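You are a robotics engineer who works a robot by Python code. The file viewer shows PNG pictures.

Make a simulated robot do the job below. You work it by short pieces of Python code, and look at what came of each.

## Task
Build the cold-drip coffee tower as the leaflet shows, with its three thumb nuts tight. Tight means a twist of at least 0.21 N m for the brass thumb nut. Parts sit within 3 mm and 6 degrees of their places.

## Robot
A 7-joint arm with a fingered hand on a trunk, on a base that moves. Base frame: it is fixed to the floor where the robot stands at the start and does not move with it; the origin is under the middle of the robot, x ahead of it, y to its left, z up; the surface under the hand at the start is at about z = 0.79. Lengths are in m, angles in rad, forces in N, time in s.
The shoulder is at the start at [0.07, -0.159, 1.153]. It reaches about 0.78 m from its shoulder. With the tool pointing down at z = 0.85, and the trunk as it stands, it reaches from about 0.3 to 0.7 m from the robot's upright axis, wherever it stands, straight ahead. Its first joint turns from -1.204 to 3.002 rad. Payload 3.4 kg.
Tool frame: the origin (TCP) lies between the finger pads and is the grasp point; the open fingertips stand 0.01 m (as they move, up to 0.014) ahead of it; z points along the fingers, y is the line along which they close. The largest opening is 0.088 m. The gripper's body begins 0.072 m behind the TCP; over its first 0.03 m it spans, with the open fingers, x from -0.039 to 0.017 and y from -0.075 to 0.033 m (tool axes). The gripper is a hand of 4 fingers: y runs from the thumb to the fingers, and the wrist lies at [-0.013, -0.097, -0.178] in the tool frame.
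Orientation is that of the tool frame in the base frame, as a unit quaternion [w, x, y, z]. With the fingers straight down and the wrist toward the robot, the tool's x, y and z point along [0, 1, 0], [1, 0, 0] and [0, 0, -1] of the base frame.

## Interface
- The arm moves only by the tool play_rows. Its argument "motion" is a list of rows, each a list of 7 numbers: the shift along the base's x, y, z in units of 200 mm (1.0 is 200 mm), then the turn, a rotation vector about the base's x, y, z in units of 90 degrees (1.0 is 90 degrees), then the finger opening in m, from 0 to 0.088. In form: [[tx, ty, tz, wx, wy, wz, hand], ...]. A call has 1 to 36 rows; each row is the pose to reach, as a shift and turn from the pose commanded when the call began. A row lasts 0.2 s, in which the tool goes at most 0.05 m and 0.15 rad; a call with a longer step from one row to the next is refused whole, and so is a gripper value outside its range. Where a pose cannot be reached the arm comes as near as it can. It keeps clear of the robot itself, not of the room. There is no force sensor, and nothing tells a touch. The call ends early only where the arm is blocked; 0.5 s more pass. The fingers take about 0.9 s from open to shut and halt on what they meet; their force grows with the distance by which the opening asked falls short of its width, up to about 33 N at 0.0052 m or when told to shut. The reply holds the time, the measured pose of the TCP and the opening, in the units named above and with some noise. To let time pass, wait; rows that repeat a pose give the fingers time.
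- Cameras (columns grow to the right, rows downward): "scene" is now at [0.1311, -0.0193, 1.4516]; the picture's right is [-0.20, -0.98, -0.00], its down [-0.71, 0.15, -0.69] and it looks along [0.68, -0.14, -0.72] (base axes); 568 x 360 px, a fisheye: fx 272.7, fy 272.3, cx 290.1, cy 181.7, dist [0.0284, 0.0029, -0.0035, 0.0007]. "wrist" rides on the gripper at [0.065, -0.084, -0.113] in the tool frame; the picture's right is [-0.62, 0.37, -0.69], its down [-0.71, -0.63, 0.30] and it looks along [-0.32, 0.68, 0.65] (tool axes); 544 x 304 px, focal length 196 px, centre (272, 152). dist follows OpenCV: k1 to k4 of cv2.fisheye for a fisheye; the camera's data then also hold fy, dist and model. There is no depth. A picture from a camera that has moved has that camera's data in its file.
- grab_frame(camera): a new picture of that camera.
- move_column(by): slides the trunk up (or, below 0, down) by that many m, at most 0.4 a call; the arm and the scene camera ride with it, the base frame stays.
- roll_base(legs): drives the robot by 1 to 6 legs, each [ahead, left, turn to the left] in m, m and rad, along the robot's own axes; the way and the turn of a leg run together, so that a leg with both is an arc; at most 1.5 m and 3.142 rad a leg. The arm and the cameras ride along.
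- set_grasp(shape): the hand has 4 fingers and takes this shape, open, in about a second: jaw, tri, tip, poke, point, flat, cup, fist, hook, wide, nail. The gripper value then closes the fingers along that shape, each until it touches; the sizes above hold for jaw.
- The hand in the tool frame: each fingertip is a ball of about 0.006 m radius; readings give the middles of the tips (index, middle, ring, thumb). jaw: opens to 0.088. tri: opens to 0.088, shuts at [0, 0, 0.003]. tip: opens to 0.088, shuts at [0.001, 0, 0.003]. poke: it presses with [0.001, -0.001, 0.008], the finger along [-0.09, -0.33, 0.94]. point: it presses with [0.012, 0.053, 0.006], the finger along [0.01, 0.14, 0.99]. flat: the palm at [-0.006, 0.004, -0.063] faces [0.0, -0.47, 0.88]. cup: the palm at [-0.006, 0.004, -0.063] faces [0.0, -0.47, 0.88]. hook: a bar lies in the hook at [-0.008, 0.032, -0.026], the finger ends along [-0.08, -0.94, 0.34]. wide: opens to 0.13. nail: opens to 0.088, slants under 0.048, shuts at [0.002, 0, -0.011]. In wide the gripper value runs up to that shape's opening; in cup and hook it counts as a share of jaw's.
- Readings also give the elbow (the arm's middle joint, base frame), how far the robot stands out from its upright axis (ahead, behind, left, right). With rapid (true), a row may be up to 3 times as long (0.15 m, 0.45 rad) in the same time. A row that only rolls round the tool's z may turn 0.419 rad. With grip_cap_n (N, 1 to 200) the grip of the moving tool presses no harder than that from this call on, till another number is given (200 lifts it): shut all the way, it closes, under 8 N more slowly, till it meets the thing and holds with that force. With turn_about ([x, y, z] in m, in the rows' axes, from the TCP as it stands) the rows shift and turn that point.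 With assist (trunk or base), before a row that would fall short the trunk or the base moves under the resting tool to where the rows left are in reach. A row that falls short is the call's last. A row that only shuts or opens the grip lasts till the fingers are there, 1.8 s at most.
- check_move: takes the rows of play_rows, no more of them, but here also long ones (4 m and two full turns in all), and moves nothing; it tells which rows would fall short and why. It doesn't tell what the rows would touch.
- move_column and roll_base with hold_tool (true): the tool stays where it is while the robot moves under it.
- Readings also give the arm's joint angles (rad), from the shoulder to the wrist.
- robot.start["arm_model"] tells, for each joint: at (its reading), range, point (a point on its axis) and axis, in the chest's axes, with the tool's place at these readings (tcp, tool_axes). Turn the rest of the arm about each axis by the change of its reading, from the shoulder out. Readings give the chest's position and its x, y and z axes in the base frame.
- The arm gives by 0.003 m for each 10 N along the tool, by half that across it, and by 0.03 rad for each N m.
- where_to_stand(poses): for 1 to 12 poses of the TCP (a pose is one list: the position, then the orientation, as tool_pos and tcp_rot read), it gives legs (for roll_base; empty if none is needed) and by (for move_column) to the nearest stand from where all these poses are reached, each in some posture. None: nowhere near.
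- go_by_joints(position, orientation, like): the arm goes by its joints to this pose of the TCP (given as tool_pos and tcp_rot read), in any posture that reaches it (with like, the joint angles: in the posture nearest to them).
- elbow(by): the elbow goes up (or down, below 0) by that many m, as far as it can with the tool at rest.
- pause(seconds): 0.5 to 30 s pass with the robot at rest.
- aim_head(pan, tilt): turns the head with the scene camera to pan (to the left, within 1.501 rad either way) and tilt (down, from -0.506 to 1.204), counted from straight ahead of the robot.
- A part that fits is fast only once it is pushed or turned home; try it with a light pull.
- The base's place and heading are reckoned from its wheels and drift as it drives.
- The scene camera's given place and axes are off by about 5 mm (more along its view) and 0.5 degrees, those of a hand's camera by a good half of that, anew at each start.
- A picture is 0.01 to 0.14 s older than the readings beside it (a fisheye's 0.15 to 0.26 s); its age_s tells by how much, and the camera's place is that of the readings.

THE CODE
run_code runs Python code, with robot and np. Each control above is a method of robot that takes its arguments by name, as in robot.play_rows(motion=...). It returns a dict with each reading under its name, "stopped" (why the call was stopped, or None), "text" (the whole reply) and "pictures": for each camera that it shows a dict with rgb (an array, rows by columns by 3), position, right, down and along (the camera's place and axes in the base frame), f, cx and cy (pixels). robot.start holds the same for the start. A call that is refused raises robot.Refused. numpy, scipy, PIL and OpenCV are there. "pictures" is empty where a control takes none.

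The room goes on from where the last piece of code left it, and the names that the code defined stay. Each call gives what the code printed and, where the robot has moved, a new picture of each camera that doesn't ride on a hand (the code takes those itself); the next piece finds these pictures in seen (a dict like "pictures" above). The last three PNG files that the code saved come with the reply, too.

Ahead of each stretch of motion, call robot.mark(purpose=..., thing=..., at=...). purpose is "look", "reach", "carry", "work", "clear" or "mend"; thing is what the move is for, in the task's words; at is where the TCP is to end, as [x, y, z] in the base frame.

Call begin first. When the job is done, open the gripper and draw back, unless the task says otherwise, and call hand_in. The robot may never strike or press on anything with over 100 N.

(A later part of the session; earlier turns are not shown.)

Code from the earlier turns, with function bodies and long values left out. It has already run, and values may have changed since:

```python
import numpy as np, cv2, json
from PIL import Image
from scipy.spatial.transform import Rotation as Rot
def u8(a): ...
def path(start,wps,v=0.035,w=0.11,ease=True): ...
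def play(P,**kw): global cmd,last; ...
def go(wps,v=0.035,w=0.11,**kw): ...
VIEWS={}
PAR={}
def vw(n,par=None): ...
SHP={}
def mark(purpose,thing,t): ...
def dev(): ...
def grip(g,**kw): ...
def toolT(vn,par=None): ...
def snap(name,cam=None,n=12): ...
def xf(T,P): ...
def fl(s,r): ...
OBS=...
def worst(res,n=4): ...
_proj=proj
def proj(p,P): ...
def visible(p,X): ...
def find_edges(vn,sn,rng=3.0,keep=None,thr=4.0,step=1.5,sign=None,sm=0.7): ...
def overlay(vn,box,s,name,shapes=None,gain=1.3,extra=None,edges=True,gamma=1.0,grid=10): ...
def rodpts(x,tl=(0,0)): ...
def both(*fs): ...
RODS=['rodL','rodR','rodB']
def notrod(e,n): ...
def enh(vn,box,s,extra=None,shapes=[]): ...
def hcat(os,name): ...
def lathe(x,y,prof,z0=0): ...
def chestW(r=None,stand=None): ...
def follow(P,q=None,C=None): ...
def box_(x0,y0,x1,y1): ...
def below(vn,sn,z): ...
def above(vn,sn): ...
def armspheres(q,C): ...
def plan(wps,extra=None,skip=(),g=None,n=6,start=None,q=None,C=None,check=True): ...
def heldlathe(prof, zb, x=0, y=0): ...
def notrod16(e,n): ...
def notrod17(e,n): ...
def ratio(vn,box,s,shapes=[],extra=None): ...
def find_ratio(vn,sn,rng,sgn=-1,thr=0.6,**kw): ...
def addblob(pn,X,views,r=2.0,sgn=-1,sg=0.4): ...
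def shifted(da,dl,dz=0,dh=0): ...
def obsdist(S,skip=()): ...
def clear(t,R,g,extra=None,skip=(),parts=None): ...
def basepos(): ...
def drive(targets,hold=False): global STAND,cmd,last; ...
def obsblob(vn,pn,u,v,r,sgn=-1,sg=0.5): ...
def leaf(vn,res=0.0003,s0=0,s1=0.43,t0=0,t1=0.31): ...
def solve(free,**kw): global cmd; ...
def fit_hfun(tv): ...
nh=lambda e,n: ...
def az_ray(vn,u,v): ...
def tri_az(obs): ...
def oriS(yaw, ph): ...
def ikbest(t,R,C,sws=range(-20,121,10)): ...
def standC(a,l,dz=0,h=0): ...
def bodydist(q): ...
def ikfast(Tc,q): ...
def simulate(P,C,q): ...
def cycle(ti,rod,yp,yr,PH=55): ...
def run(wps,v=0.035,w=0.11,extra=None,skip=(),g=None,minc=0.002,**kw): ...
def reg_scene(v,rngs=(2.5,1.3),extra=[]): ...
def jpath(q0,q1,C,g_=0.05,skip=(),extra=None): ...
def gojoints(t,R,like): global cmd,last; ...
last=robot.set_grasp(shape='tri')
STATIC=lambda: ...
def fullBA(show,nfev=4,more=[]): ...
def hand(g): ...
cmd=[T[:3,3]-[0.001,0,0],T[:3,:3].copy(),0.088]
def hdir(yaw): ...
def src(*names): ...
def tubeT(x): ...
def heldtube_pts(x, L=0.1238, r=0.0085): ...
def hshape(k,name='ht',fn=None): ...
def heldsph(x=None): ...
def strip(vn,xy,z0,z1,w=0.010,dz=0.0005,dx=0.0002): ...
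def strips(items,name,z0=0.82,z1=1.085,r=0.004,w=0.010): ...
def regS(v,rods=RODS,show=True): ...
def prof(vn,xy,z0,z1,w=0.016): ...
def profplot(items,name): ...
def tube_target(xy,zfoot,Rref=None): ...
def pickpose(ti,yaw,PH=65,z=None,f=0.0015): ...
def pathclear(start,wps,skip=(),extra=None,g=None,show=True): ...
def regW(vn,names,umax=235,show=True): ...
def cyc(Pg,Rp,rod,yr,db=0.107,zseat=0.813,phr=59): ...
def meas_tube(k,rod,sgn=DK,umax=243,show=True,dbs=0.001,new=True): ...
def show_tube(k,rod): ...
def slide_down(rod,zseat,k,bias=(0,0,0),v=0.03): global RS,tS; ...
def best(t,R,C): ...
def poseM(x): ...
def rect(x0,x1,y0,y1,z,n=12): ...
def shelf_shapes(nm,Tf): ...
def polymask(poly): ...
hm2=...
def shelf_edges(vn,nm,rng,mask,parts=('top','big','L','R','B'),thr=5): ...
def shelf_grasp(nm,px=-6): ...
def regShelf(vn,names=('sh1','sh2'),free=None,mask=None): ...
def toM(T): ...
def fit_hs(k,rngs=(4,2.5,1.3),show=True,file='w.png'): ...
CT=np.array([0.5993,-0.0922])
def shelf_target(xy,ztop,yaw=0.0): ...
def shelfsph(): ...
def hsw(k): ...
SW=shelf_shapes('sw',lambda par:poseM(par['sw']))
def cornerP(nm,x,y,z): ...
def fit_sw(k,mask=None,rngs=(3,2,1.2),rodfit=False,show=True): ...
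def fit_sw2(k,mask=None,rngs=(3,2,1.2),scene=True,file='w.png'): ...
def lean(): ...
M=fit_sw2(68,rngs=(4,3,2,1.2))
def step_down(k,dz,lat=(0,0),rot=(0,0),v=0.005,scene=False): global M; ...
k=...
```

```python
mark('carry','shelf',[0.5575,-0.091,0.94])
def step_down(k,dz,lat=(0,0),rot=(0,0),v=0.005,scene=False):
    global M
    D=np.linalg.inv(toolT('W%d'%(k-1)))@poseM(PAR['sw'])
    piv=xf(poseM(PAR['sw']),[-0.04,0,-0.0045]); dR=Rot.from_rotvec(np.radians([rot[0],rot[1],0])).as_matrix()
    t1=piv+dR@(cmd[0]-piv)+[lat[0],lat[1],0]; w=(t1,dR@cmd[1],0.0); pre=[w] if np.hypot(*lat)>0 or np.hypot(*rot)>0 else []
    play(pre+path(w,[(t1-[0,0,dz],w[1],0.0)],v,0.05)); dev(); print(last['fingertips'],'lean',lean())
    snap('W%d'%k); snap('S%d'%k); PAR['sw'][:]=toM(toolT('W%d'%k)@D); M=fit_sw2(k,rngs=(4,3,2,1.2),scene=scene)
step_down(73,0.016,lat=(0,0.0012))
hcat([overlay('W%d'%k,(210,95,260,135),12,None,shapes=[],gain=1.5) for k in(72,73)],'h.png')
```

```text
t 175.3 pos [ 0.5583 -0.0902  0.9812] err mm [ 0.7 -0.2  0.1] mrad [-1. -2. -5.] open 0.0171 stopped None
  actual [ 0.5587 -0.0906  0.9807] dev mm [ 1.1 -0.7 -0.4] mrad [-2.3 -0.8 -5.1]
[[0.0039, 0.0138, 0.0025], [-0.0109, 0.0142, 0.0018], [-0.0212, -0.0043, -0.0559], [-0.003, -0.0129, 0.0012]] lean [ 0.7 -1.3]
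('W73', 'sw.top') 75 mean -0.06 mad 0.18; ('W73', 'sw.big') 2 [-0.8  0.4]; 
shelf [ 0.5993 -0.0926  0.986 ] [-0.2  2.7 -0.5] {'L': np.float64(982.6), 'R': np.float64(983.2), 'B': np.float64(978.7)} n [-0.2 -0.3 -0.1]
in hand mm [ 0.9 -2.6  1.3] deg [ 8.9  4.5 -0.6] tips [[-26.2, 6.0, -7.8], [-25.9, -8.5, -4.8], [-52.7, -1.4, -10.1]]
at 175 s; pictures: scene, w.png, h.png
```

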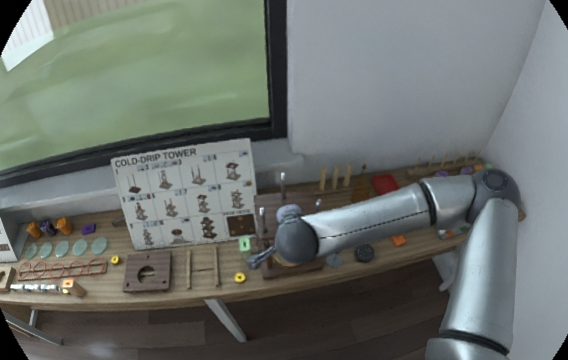

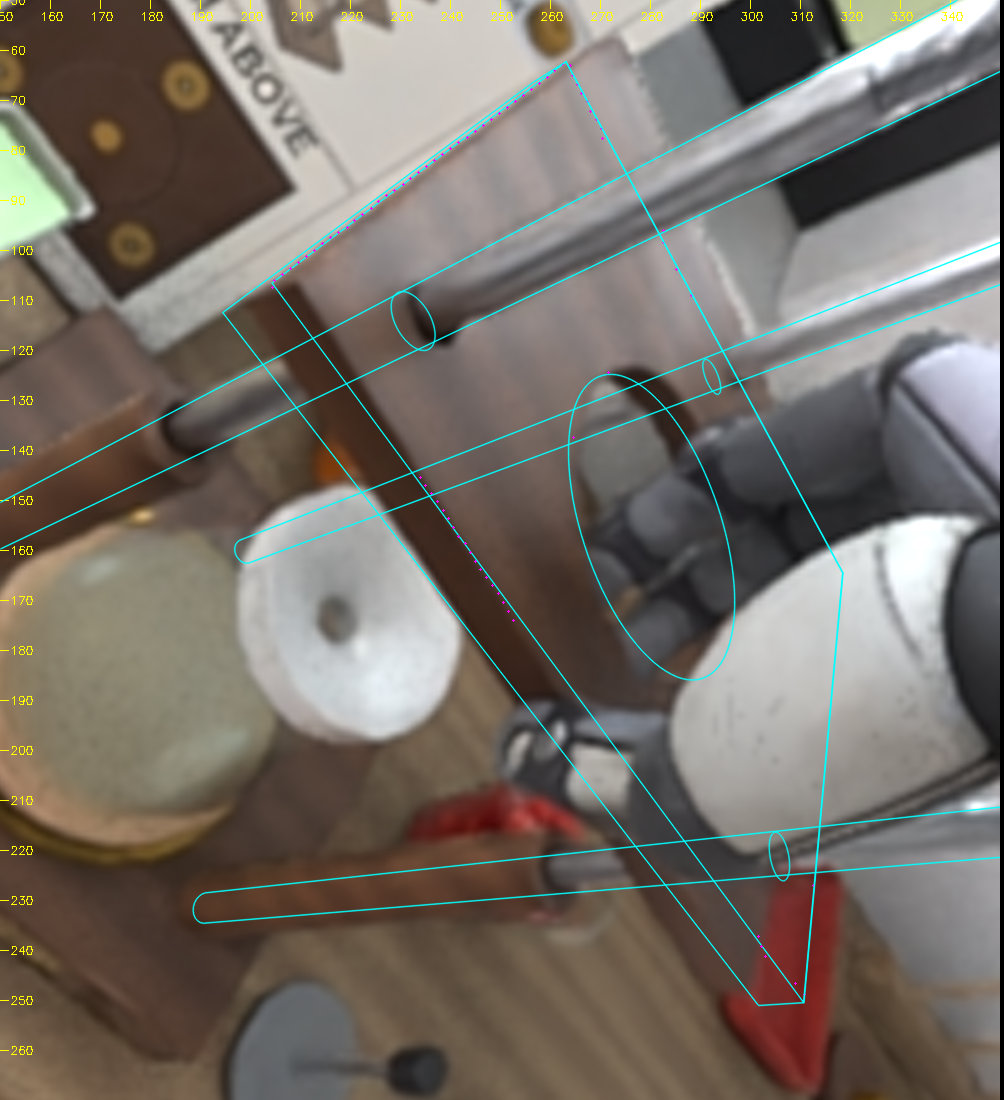

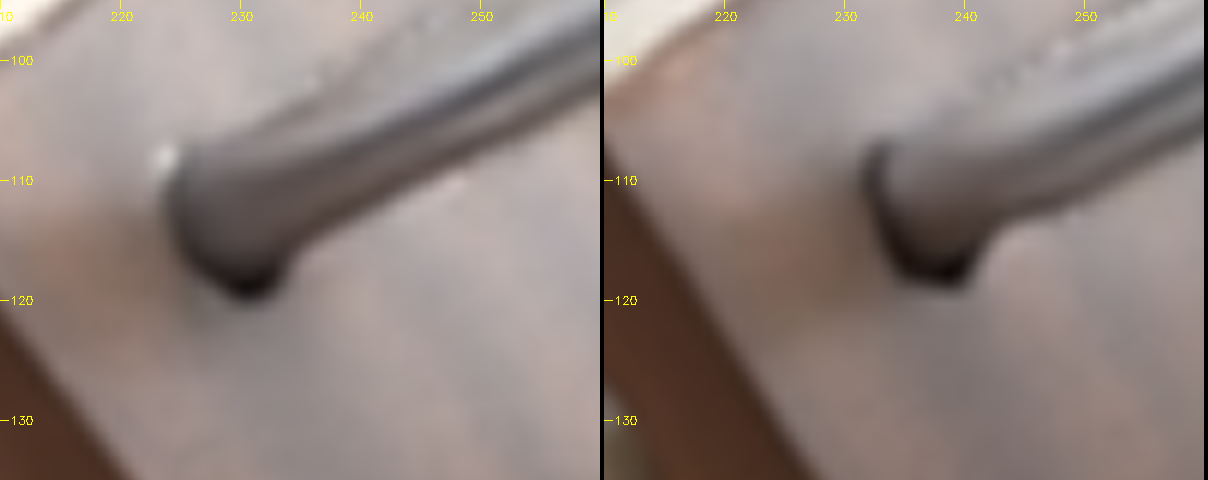

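```python
PAR['sw'][:]=[0.599,-0.0925,0.988,np.radians(4.5),np.radians(-2),0]; M=fit_sw2(73,rngs=(4,3,2,1.2))
```

```text
('W73', 'sw.top') 121 mean 0.07 mad 0.20; ('W73', 'sw.big') 7 mean -0.53 mad 0.53; ('S73', 'sw.top') 27 mean 0.03 mad 0.16; 
shelf [ 0.5987 -0.0927  0.9875] [ 5.3 -2.2 -0.3] {'L': np.float64(987.5), 'R': np.float64(976.3), 'B': np.float64(985.3)} n [0.2 0.2 0.3]
in hand mm [ 0.4 -2.1  2.9] deg [14.5 -0.4 -0.8] tips [[-26.2, 4.6, -7.6], [-25.7, -9.6, -3.2], [-52.8, -2.7, -6.9]]
at 175 s; pictures: w.png
```

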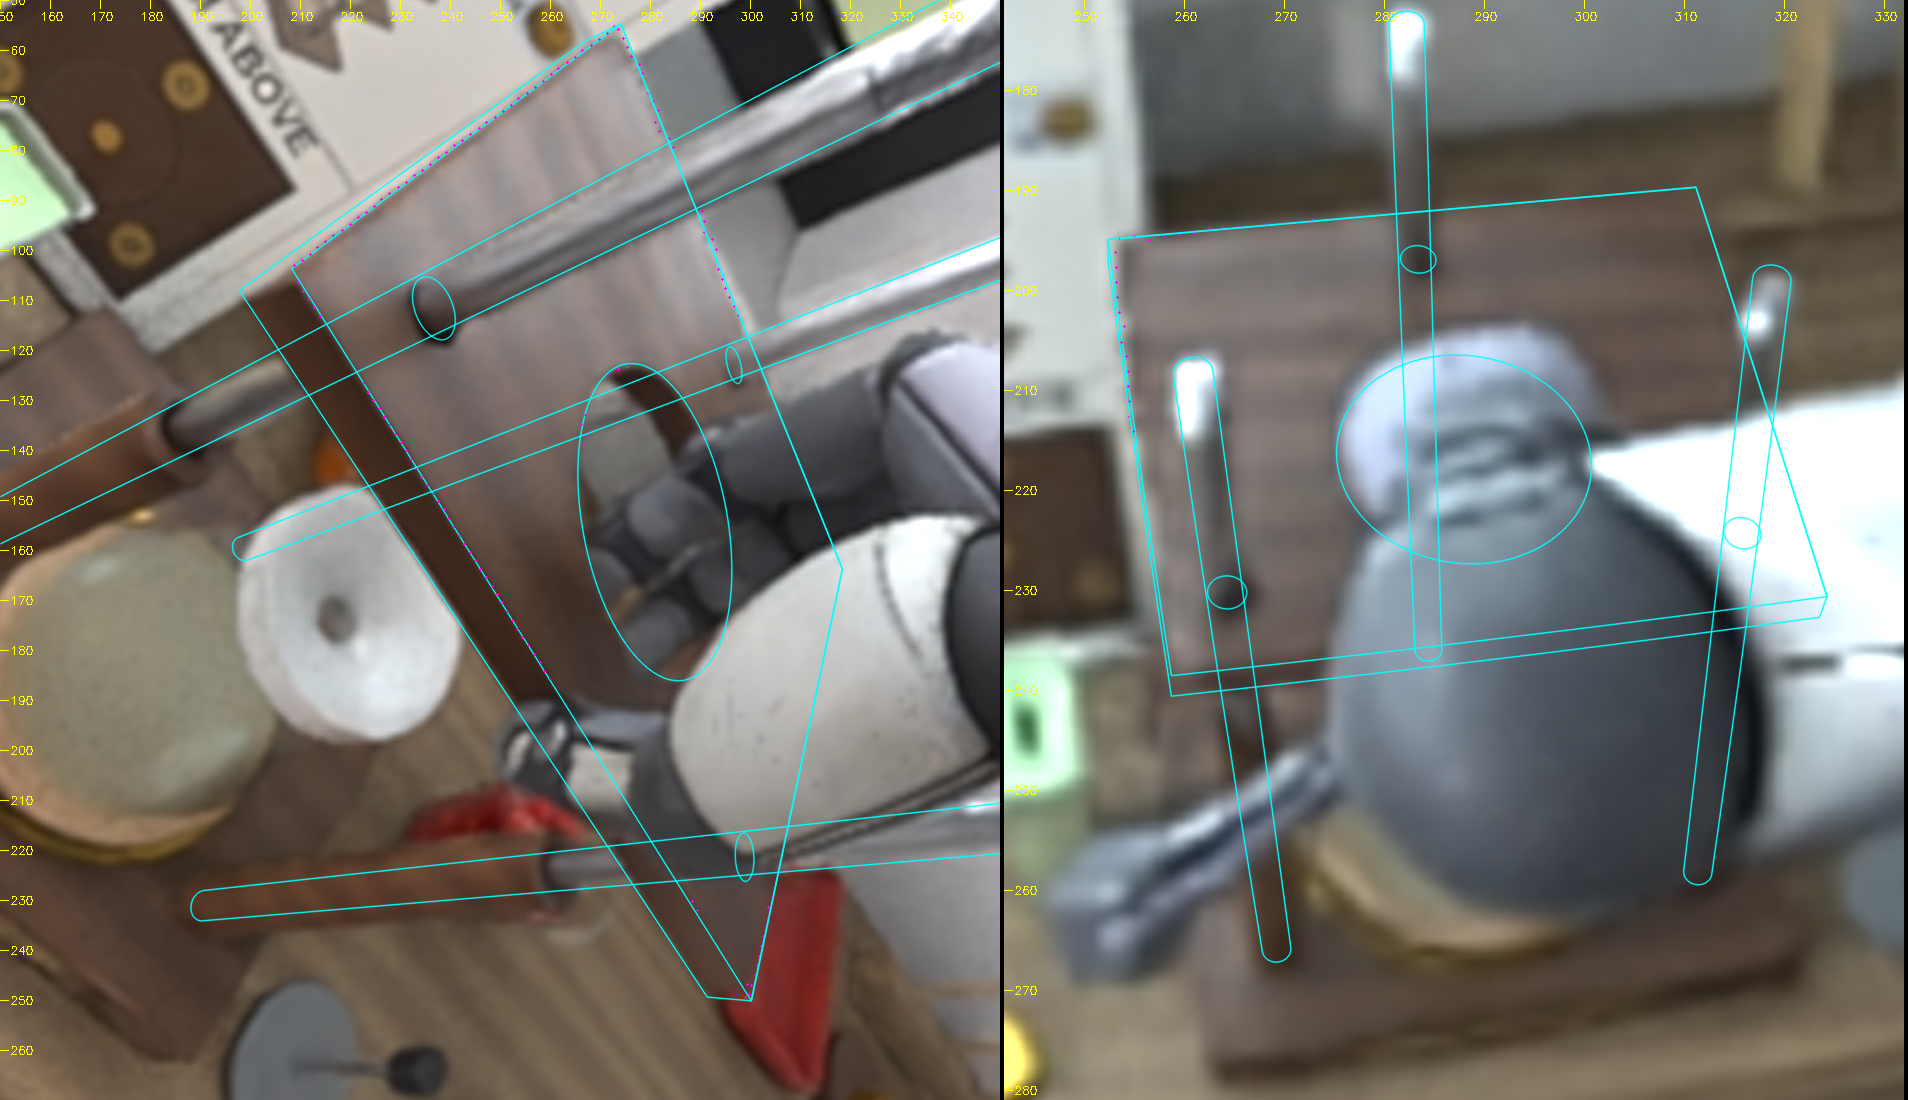

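```python
mark('mend','shelf',cmd[0]+[0,-0.002,0.006])
D=np.linalg.inv(toolT('W73'))@poseM(PAR['sw'])
piv=xf(poseM(PAR['sw']),[-0.04,0,-0.0045]); dR=Rot.from_rotvec(np.radians([-1.5,0.5,0])).as_matrix()
t1=piv+dR@(cmd[0]-piv)+[-0.0005,-0.0022,0.0055]
go([(t1,dR@cmd[1],0.0)],v=0.003); dev(); print(last['fingertips'],'lean',lean())
snap('W74'); snap('S74'); PAR['sw'][:]=[0.599,-0.0925,0.991,0.01,0,0]; M=fit_sw2(74,rngs=(4,3,2,1.2))
```

```text
t 176.2 pos [ 0.5578 -0.0903  0.9863] err mm [ 0.7  1.8 -0.3] mrad [-3.  3. -1.] open 0.0172 stopped None
  actual [ 0.5579 -0.0906  0.9856] dev mm [ 0.8  1.6 -1. ] mrad [-0.9  2.4 -1.3]
[[0.0019, 0.0135, 0.0019], [-0.0109, 0.0142, 0.0018], [-0.0212, -0.0043, -0.0559], [-0.003, -0.0129, 0.0012]] lean [ 1.6 -0.8]
('W74', 'sw.top') 128 mean -0.09 mad 0.16; ('W74', 'sw.big') 9 mean -0.02 mad 0.23; ('S74', 'sw.top') 27 mean 0.03 mad 0.16; 
shelf [ 0.5995 -0.0925  0.9902] [ 0.6  0.4 -0.6] {'L': np.float64(986.5), 'R': np.float64(985.3), 'B': np.float64(985.3)} n [ 0.2  0.  -0.1]
in hand mm [ 1.9 -2.2  0.8] deg [11.1  1.6 -1.1] tips [[-27.9, 3.4, -5.1], [-27.1, -9.1, -2.5], [-54.1, -2.3, -6.7]]
at 176 s; pictures: scene, w.png
```

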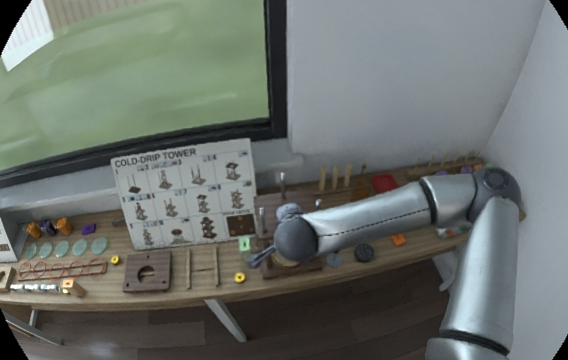

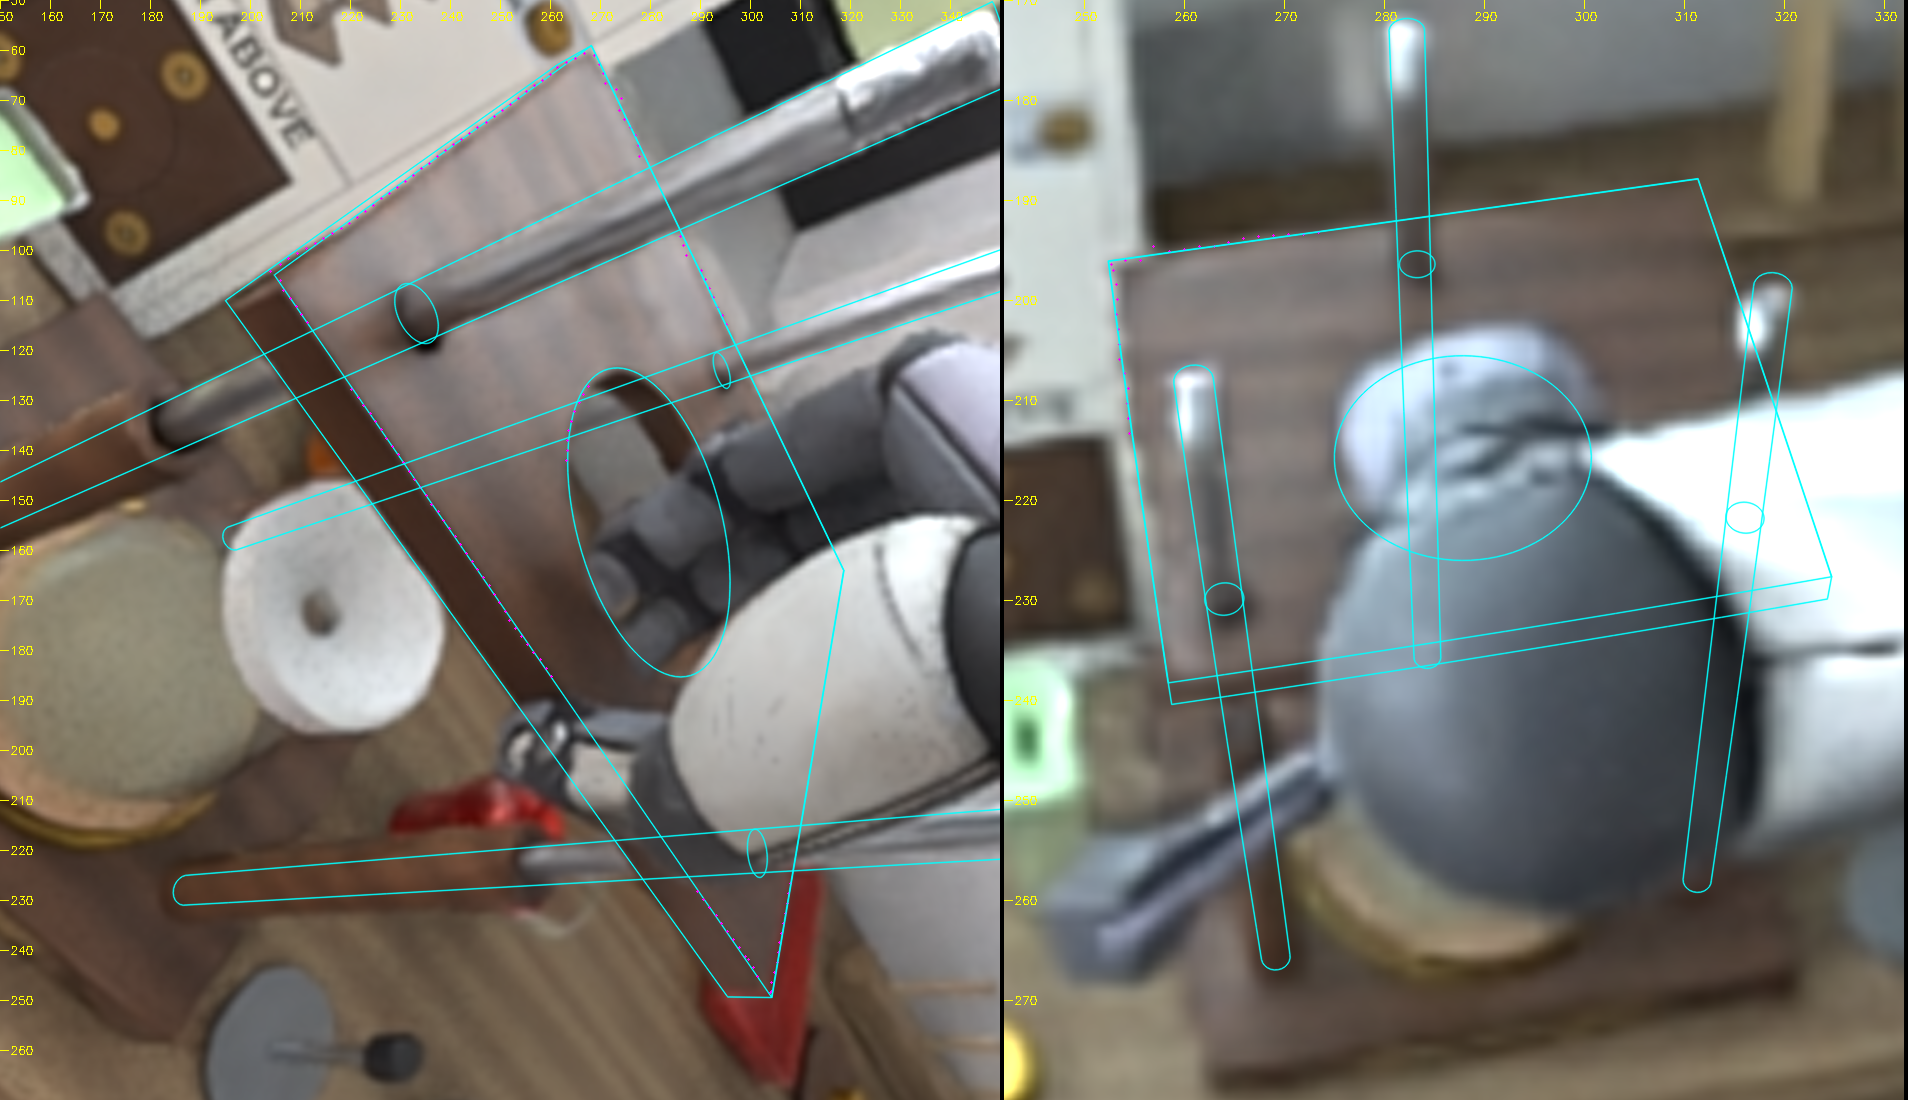

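```python
mark('carry','shelf',[0.5575,-0.092,0.94])
step_down(75,0.016)
```

```text
t 177.5 pos [ 0.5588 -0.0891  0.9742] err mm [1.7 3.  3.6] mrad [-1. -7.  3.] open 0.0179 stopped None
  actual [ 0.5591 -0.0894  0.9728] dev mm [2.  2.8 2.2] mrad [-0.1 -6.7  2.5]
[[0.0019, 0.0135, 0.0019], [-0.0115, 0.0126, 0.0021], [-0.0212, -0.0043, -0.0559], [-0.003, -0.0129, 0.0012]] lean [ 1.6 -0.6]
('W75', 'sw.top') 121 mean -0.04 mad 0.13; ('W75', 'sw.big') 1 [0.5]; 
shelf [ 0.5993 -0.0921  0.9764] [ 3.1  0.8 -0.9] {'L': np.float64(975.5), 'R': np.float64(969.1), 'B': np.float64(971.0)} n [0.1 0.3 0. ]
in hand mm [ 0.6 -2.7 -0.4] deg [13.6  2.5 -1.6] tips [[-26.7, 3.7, -4.7], [-27.3, -9.4, -1.9], [-52.8, -2.3, -6.5]]
at 177 s; pictures: scene, w.png
```

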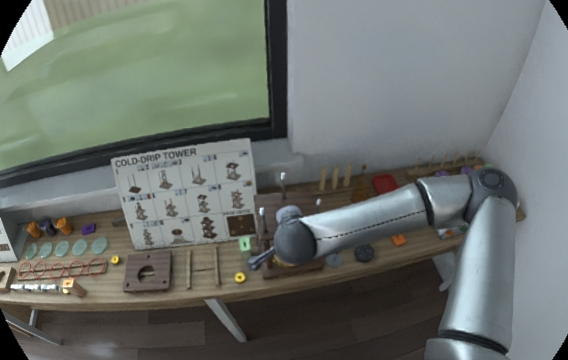

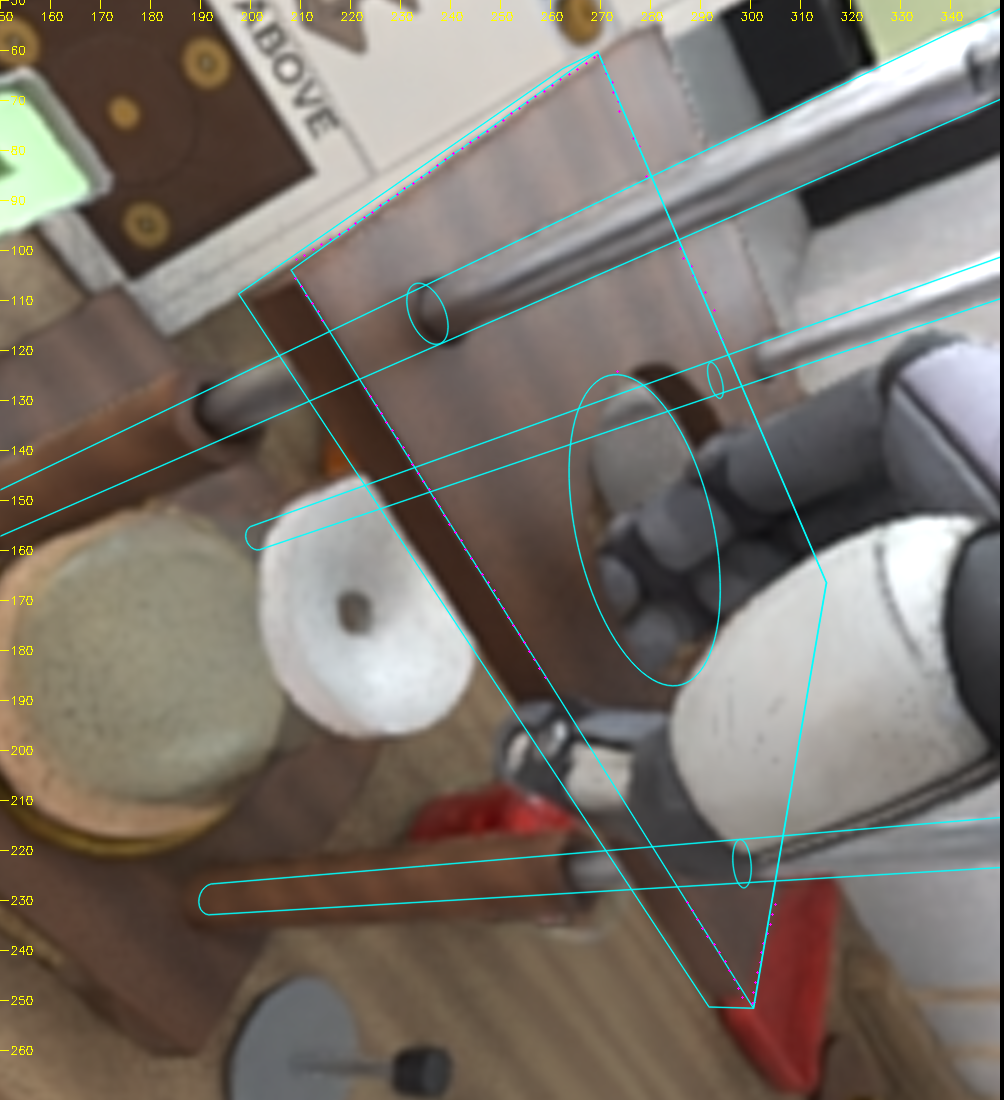

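```python
PAR['sw'][:]=[0.599,-0.0925,0.980,np.radians(3),np.radians(-5),0]; M=fit_sw2(75,rngs=(4,3,2,1.2)); print(last['joint angles'],last['elbow'],last['chest position'])
print(worst(clear(toolT('W75')[:3,3],toolT('W75')[:3,:3],0.02),6))
```

```text
('W75', 'sw.top') 132 mean 0.03 mad 0.15; ('W75', 'sw.big') 3 mean -0.56 mad 0.56; ('S75', 'sw.top') 27 mean 0.03 mad 0.20; 
shelf [ 0.599  -0.0922  0.9827] [ 3.7 -5.8 -0.6] {'L': np.float64(979.1), 'R': np.float64(971.3), 'B': np.float64(984.2)} n [0.6 0.3 0.1]
in hand mm [ 0.3 -3.4  5.4] deg [14.1 -4.  -1.9] tips [[-27.1, 3.1, -7.5], [-27.5, -9.9, -4.4], [-53.3, -2.6, -6.2]]
[1.831, 0.754, 1.04, 2.222, 0.689, 1.325, -1.52] [0.251, -0.4331, 1.2542] [0.0877, -0.0295, 1.2079]
[('palm/rodL', 25.2), ('fing/rodL', 27.1), ('palm/rodR', 32.1), ('fing/rodR', 33.6), ('thumb/rodL', 37.6), ('fing/spL', 49.0)]
at 177 s; pictures: w.png
```

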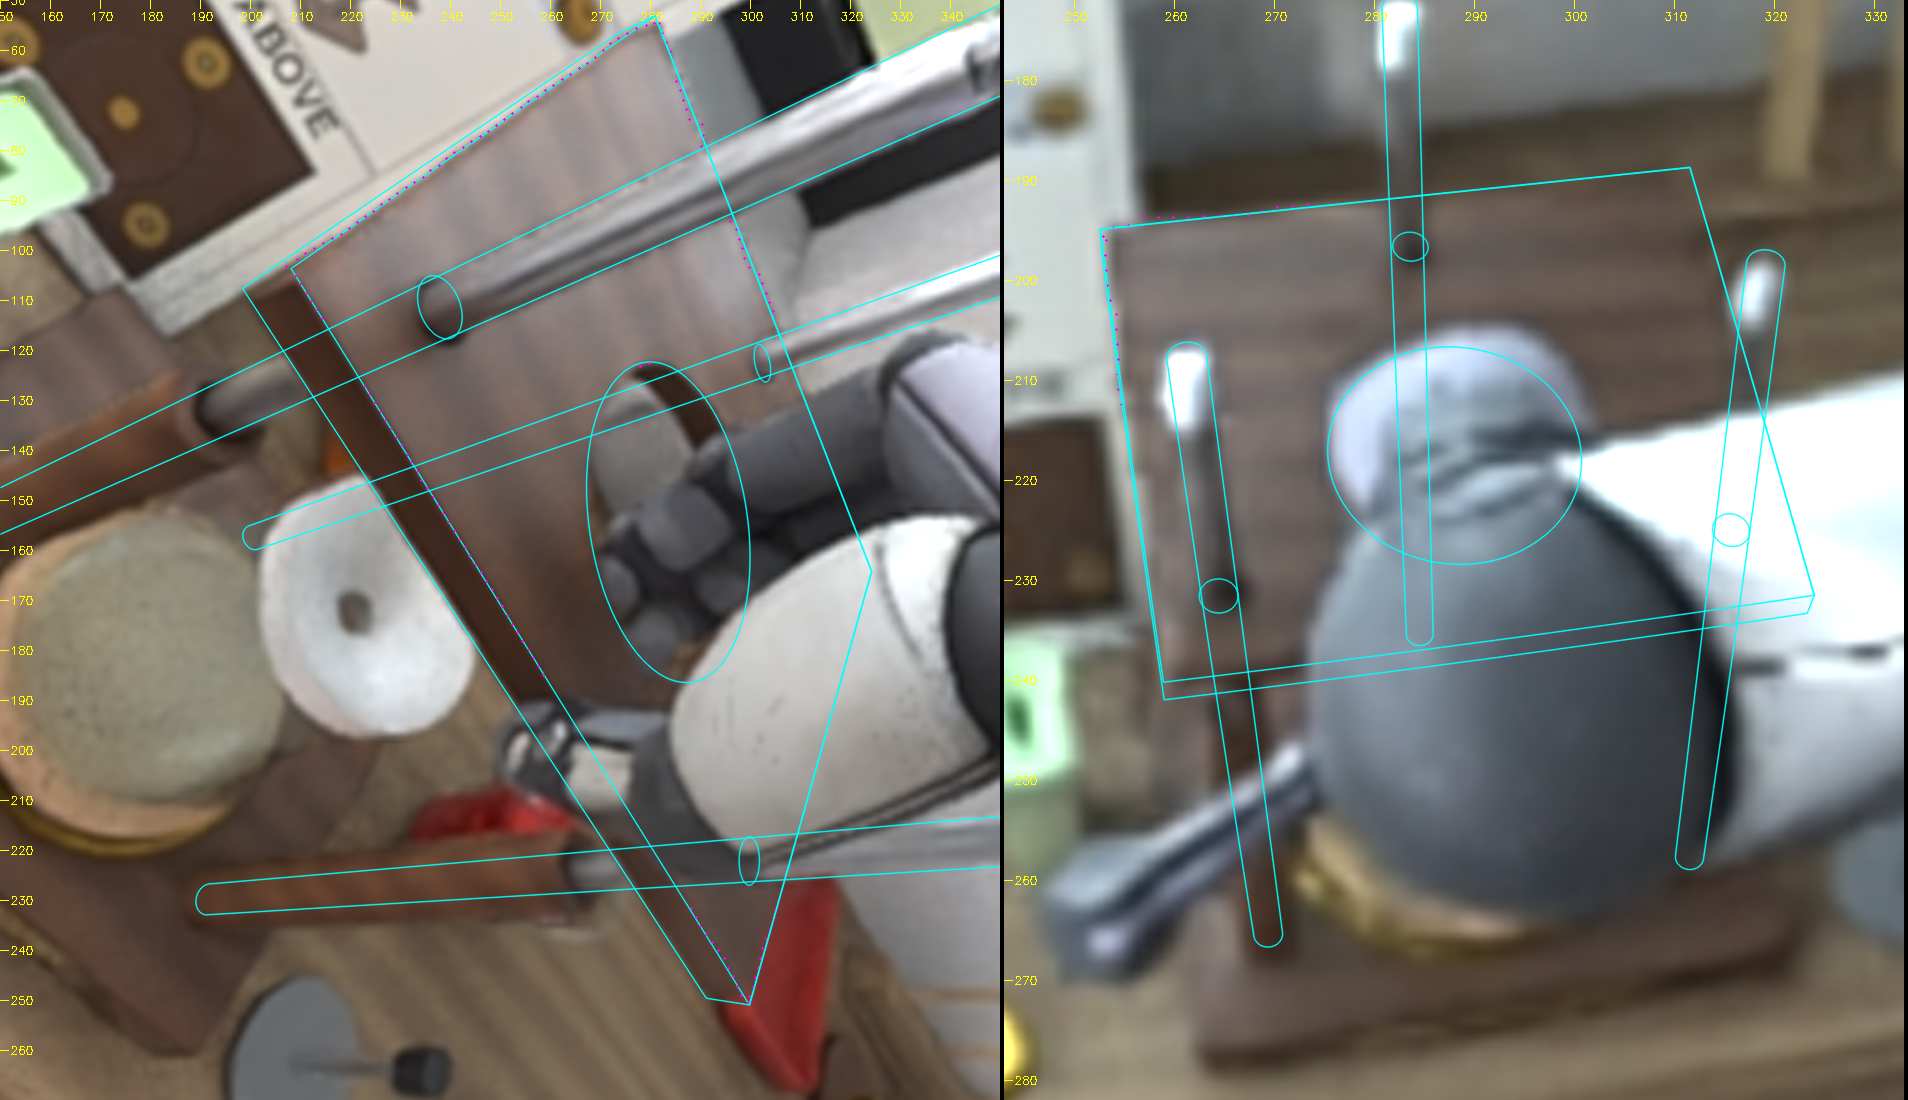

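```python
mark('carry','shelf',cmd[0]+[0.001,0.001,0.011])
t1=cmd[0]+[0.001,0.001,0.0115]
go([(t1,cmd[1],0.0)],v=0.004); dev(); print(last['fingertips'],'lean',lean())
snap('W76'); snap('S76'); PAR['sw'][:]=[0.599,-0.0925,0.988,0.01,0,0]; M=fit_sw2(76,rngs=(4,3,2,1.2))
```

```text
t 178.8 pos [ 0.558  -0.0925  0.981 ] err mm [-0.1 -1.3 -1.1] mrad [-0. -1. -5.] open 0.0161 stopped None
  actual [ 0.5577 -0.0931  0.9801] dev mm [-0.4 -1.9 -2. ] mrad [-0.3  0.6 -4.8]
[[0.0073, 0.0141, 0.0026], [-0.0069, 0.0139, 0.0016], [-0.0212, -0.0043, -0.0559], [-0.0036, -0.0119, 0.0008]] lean [ 0.7 -1.8]
('W76', 'sw.top') 131 mean -0.04 mad 0.16; ('W76', 'sw.big') 11 mean -0.06 mad 0.20; ('S76', 'sw.top') 26 mean 0.07 mad 0.37; 
shelf [ 0.5995 -0.0931  0.9853] [ 1.1 -0.1 -0.2] {'L': np.float64(982.0), 'R': np.float64(979.6), 'B': np.float64(980.9)} n [ 0.6 -0.4 -0.1]
in hand mm [ 1.8 -0.3  1.2] deg [11.6  1.2 -0.6] tips [[-27.1, 6.9, -6.8], [-27.4, -6.9, -3.0], [-53.1, -4.2, -5.9]]
at 179 s; pictures: scene, w.png
```

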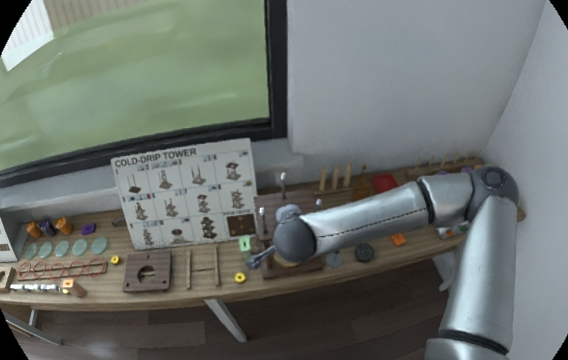

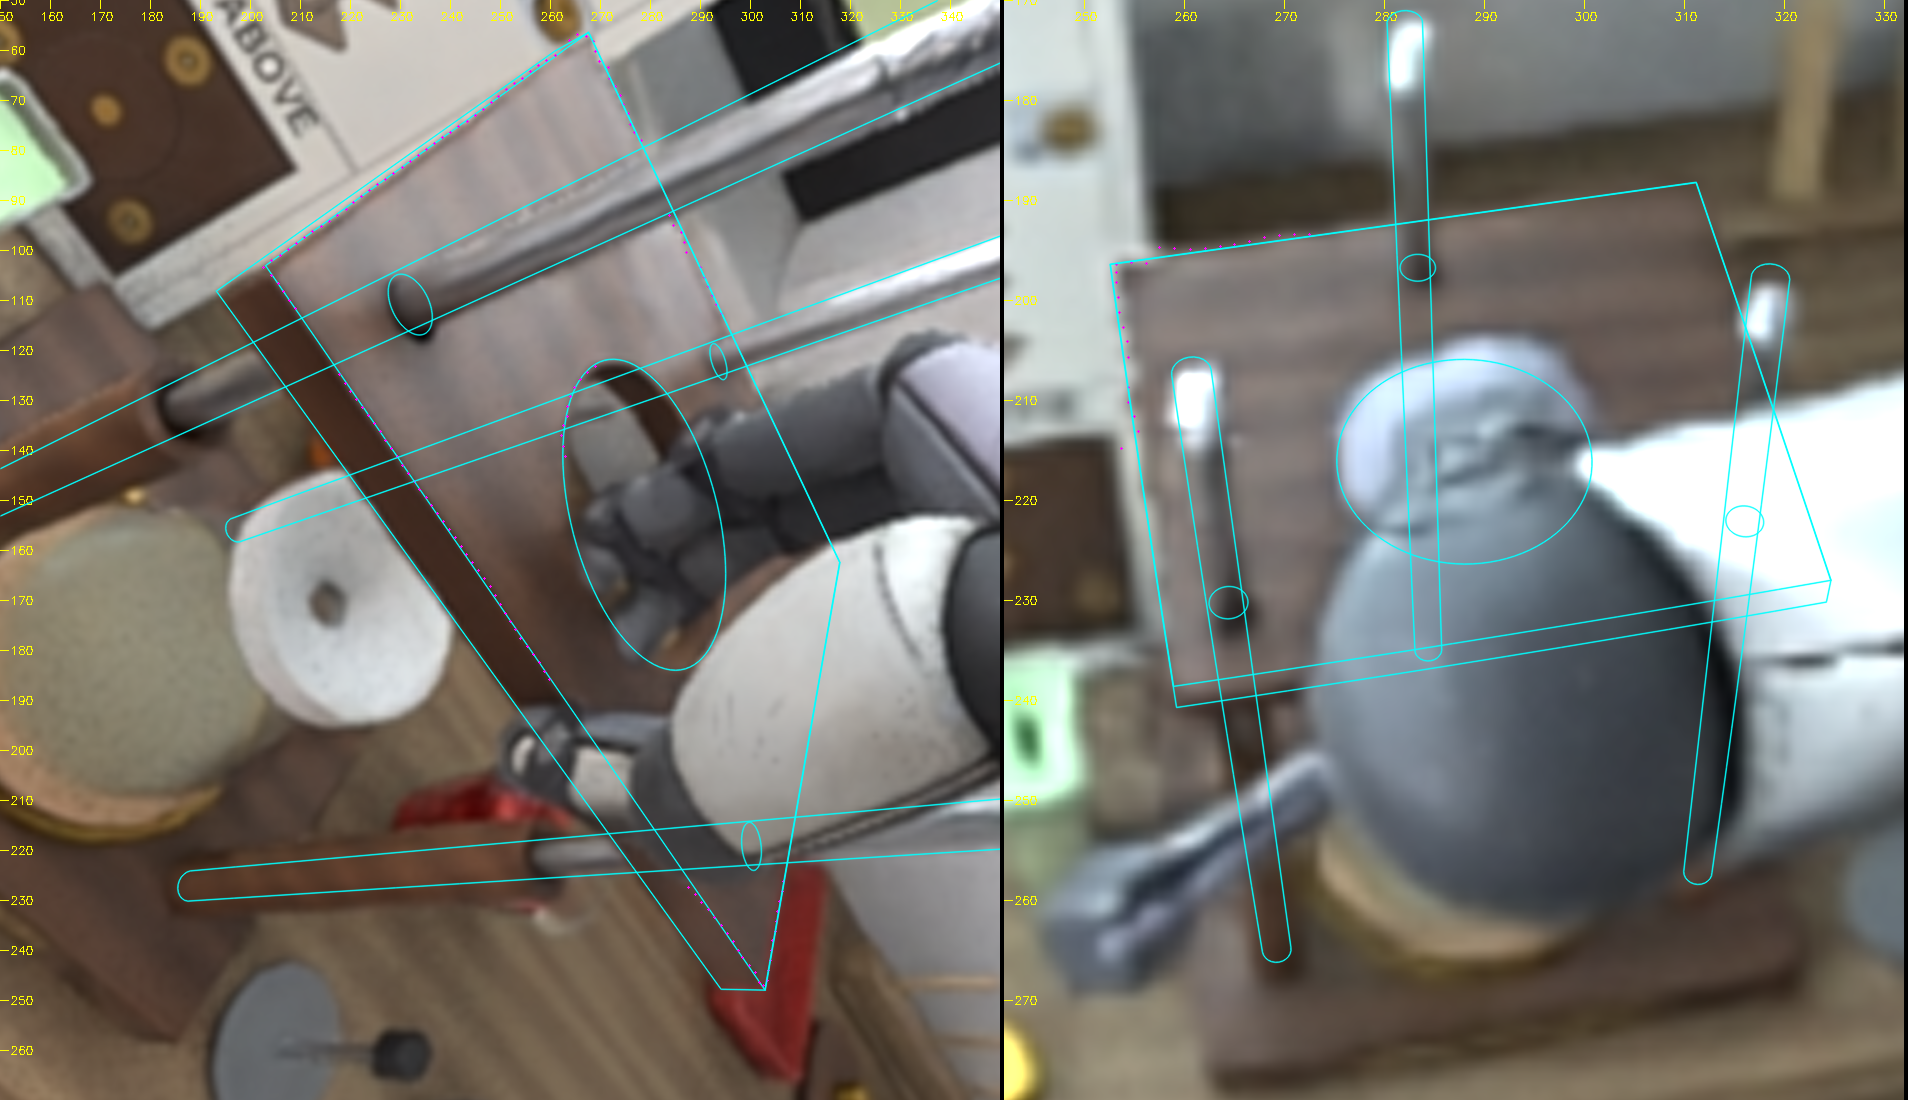

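```python
mark('clear','shelf',cmd[0]); grip(0.038); dev(); print(lean())
snap('W77'); snap('S77'); PAR['sw'][:]=[0.599,-0.0925,0.943,0.0,0,0]
s=proj(vw('S77'),np.r_[CT,0.96]).astype(int)
hcat([overlay('W77',(120,50,350,270),4.5,None,shapes=SW+RODS,gain=1.3),overlay('S77',(s[0]-45,s[1]-50,s[0]+45,s[1]+50),10,None,shapes=SW+RODS,gain=1.4)],'w.png')
```

```text
t 180.2 pos [ 0.5577 -0.0917  0.9826] err mm [-0.4 -0.6  0.5] mrad [-0. -1. -3.] open 0.0387 stopped None
  actual [ 0.5571 -0.0926  0.9812] dev mm [-1.  -1.5 -0.9] mrad [-1.1 -0.8 -2.5]
[ 0.2 -1.2]
at 180 s; pictures: scene, w.png
```

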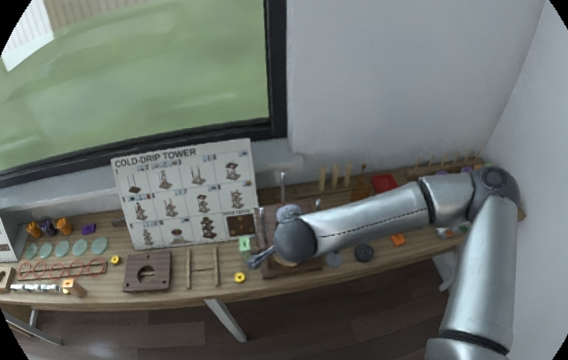

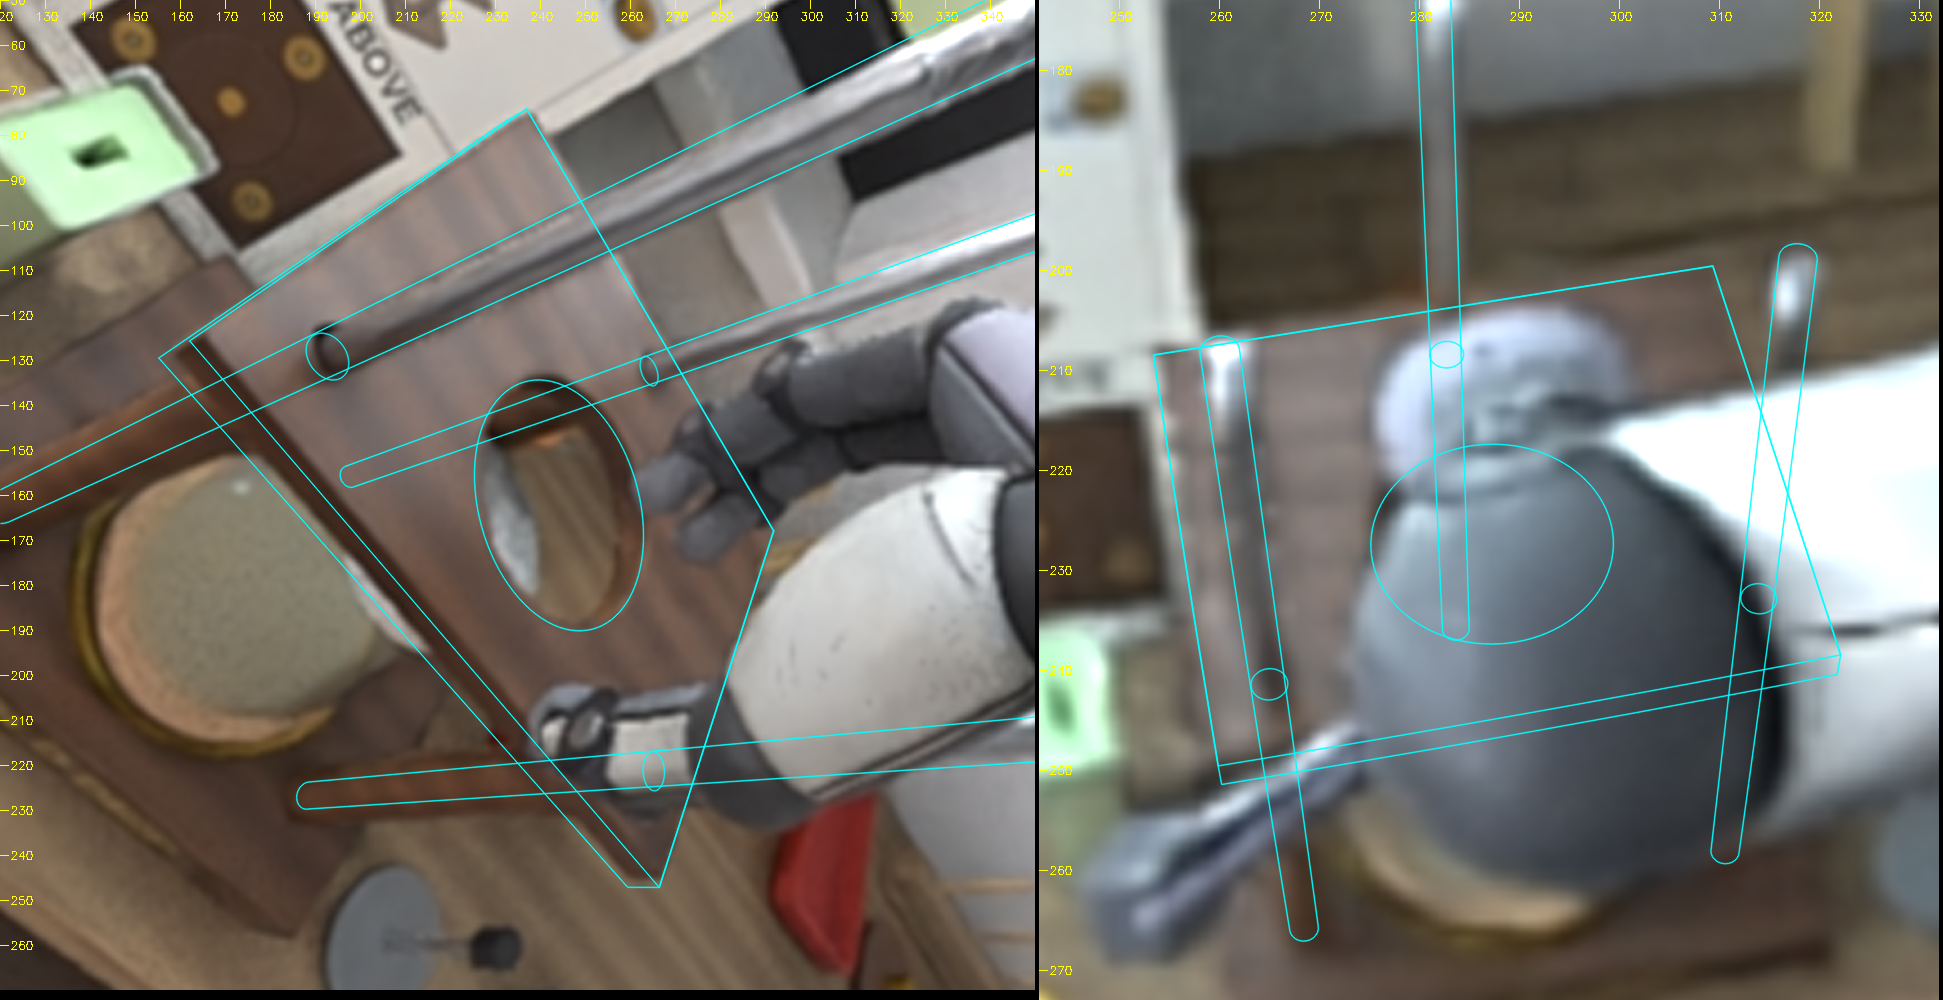

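```python
M=fit_sw2(77,mask=hm2,rngs=(2.5,1.2),scene=False,file=None)
OBS['shelfA']=(0.549,0.674,-0.1675,-0.017,0.934,0.943)
def bestviews(X,n=12,cams='W'):
    lst=[]
    for vn,p in VIEWS.items():
        if vn[0] not in cams: continue
        v=vw(vn); Xa=np.array([X],float); u=proj(v,Xa[0]); Hh,Ww=p['rgb'].shape[:2]
        if visible(v,Xa)[0] and 8<u[0]<Ww-8 and 8<u[1]<Hh-8:
            if vn[0]=='W' and not hm2(u[None],None)[0]: continue
            d=Xa[0]-v['position']; lst.append((round(float(np.linalg.norm(d)/v['f']*1000),2),vn,round(np.degrees(np.arctan2(d[1],d[0]))),round(np.degrees(np.arcsin(-d[2]/np.linalg.norm(d))))))
    lst.sort(); return lst[:n]
def upview(vn,X,half=0.06,px=480,gain=1.3,shapes=(),extra=None,gamma=1.0):
    # virtual upright camera at the same place, looking at X
    v=vw(vn); d=np.array(X,float)-v['position']; L=np.linalg.norm(d); d/=L; r=np.cross(d,[0,0,1.]); r/=np.linalg.norm(r); dn=np.cross(d,r); f=px/2/(half/L)
    yy,xx=np.mgrid[:px,:px]; D=d+((xx-px/2)/f)[...,None]*r+((yy-px/2)/f)[...,None]*dn
    uv=_proj(v,v['position']+D.reshape(-1,3)*L).reshape(px,px,2).astype(np.float32)
    o=u8(255*np.clip(cv2.remap(v['rgb'].astype(np.float32),uv[...,0],uv[...,1],cv2.INTER_CUBIC)*gain/255,0,1)**gamma).copy()
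    def pj(P): Q=np.asarray(P)-v['position']; return np.c_[Q@r,Q@dn]/(Q@d)[:,None]*f+px/2
    for sn in shapes:
        h=cv2.convexHull(pj(SHP[sn][1](PAR)).astype(np.float32)); cv2.polylines(o,[np.round(h*16).astype(np.int32)],True,(0,255,255),1,cv2.LINE_AA,4)
    if extra is not None:
        for q in pj(extra): cv2.circle(o,(int(round(q[0])),int(round(q[1]))),1,(0,255,0),-1)
    cv2.putText(o,vn,(5,18),0,0.6,(255,255,0),1); return o
def sheet(os_,name,n=4):
    os_=list(os_)
    while len(os_)%n: os_.append(os_[0]*0)
    Image.fromarray(np.vstack([np.hstack(os_[i:i+n]) for i in range(0,len(os_),n)])).save(name)
X=[0.751,-0.366,0.827]; bv=bestviews(X,16); print(bv,PAR['cup'])
sheet([upview(b[1],X,gain=1.6) for b in bv[:12]],'w.png')
```

```text
('W77', 'sw.top') 122 mean 0.03 mad 0.15; ('W77', 'sw.big') 47 mean -0.17 mad 0.27; 
shelf [ 0.5997 -0.0923  0.9436] [ 0.8  0.6 -0. ] {'L': np.float64(940.2), 'R': np.float64(938.6), 'B': np.float64(938.4)} n [-0.2  0.3 -0.4]
in hand mm [  2.7   7.7 -40.1] deg [11.3  1.9 -0.5] tips [[-19.2, 6.8, 35.7], [-18.2, -6.6, 38.4], [-69.4, -1.3, 31.8]]
[(1.08, 'W6', -36, 25), (1.1, 'W5', -36, 27), (1.1, 'W8', -35, 23), (1.1, 'W9', -35, 24), (1.14, 'W10', -34, 27), (1.16, 'W7', -35, 32), (1.35, 'W4', -33, 41), (1.84, 'W3', -19, 49), (2.41, 'W1', 5, 50), (2.42, 'W2', 5, 50), (2.68, 'W0', -1, 44)] [ 0.752  -0.366   0.021   0.026   0.012   0.0315  0.036   0.027   0.072 ]
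at 180 s; pictures: w.png
```

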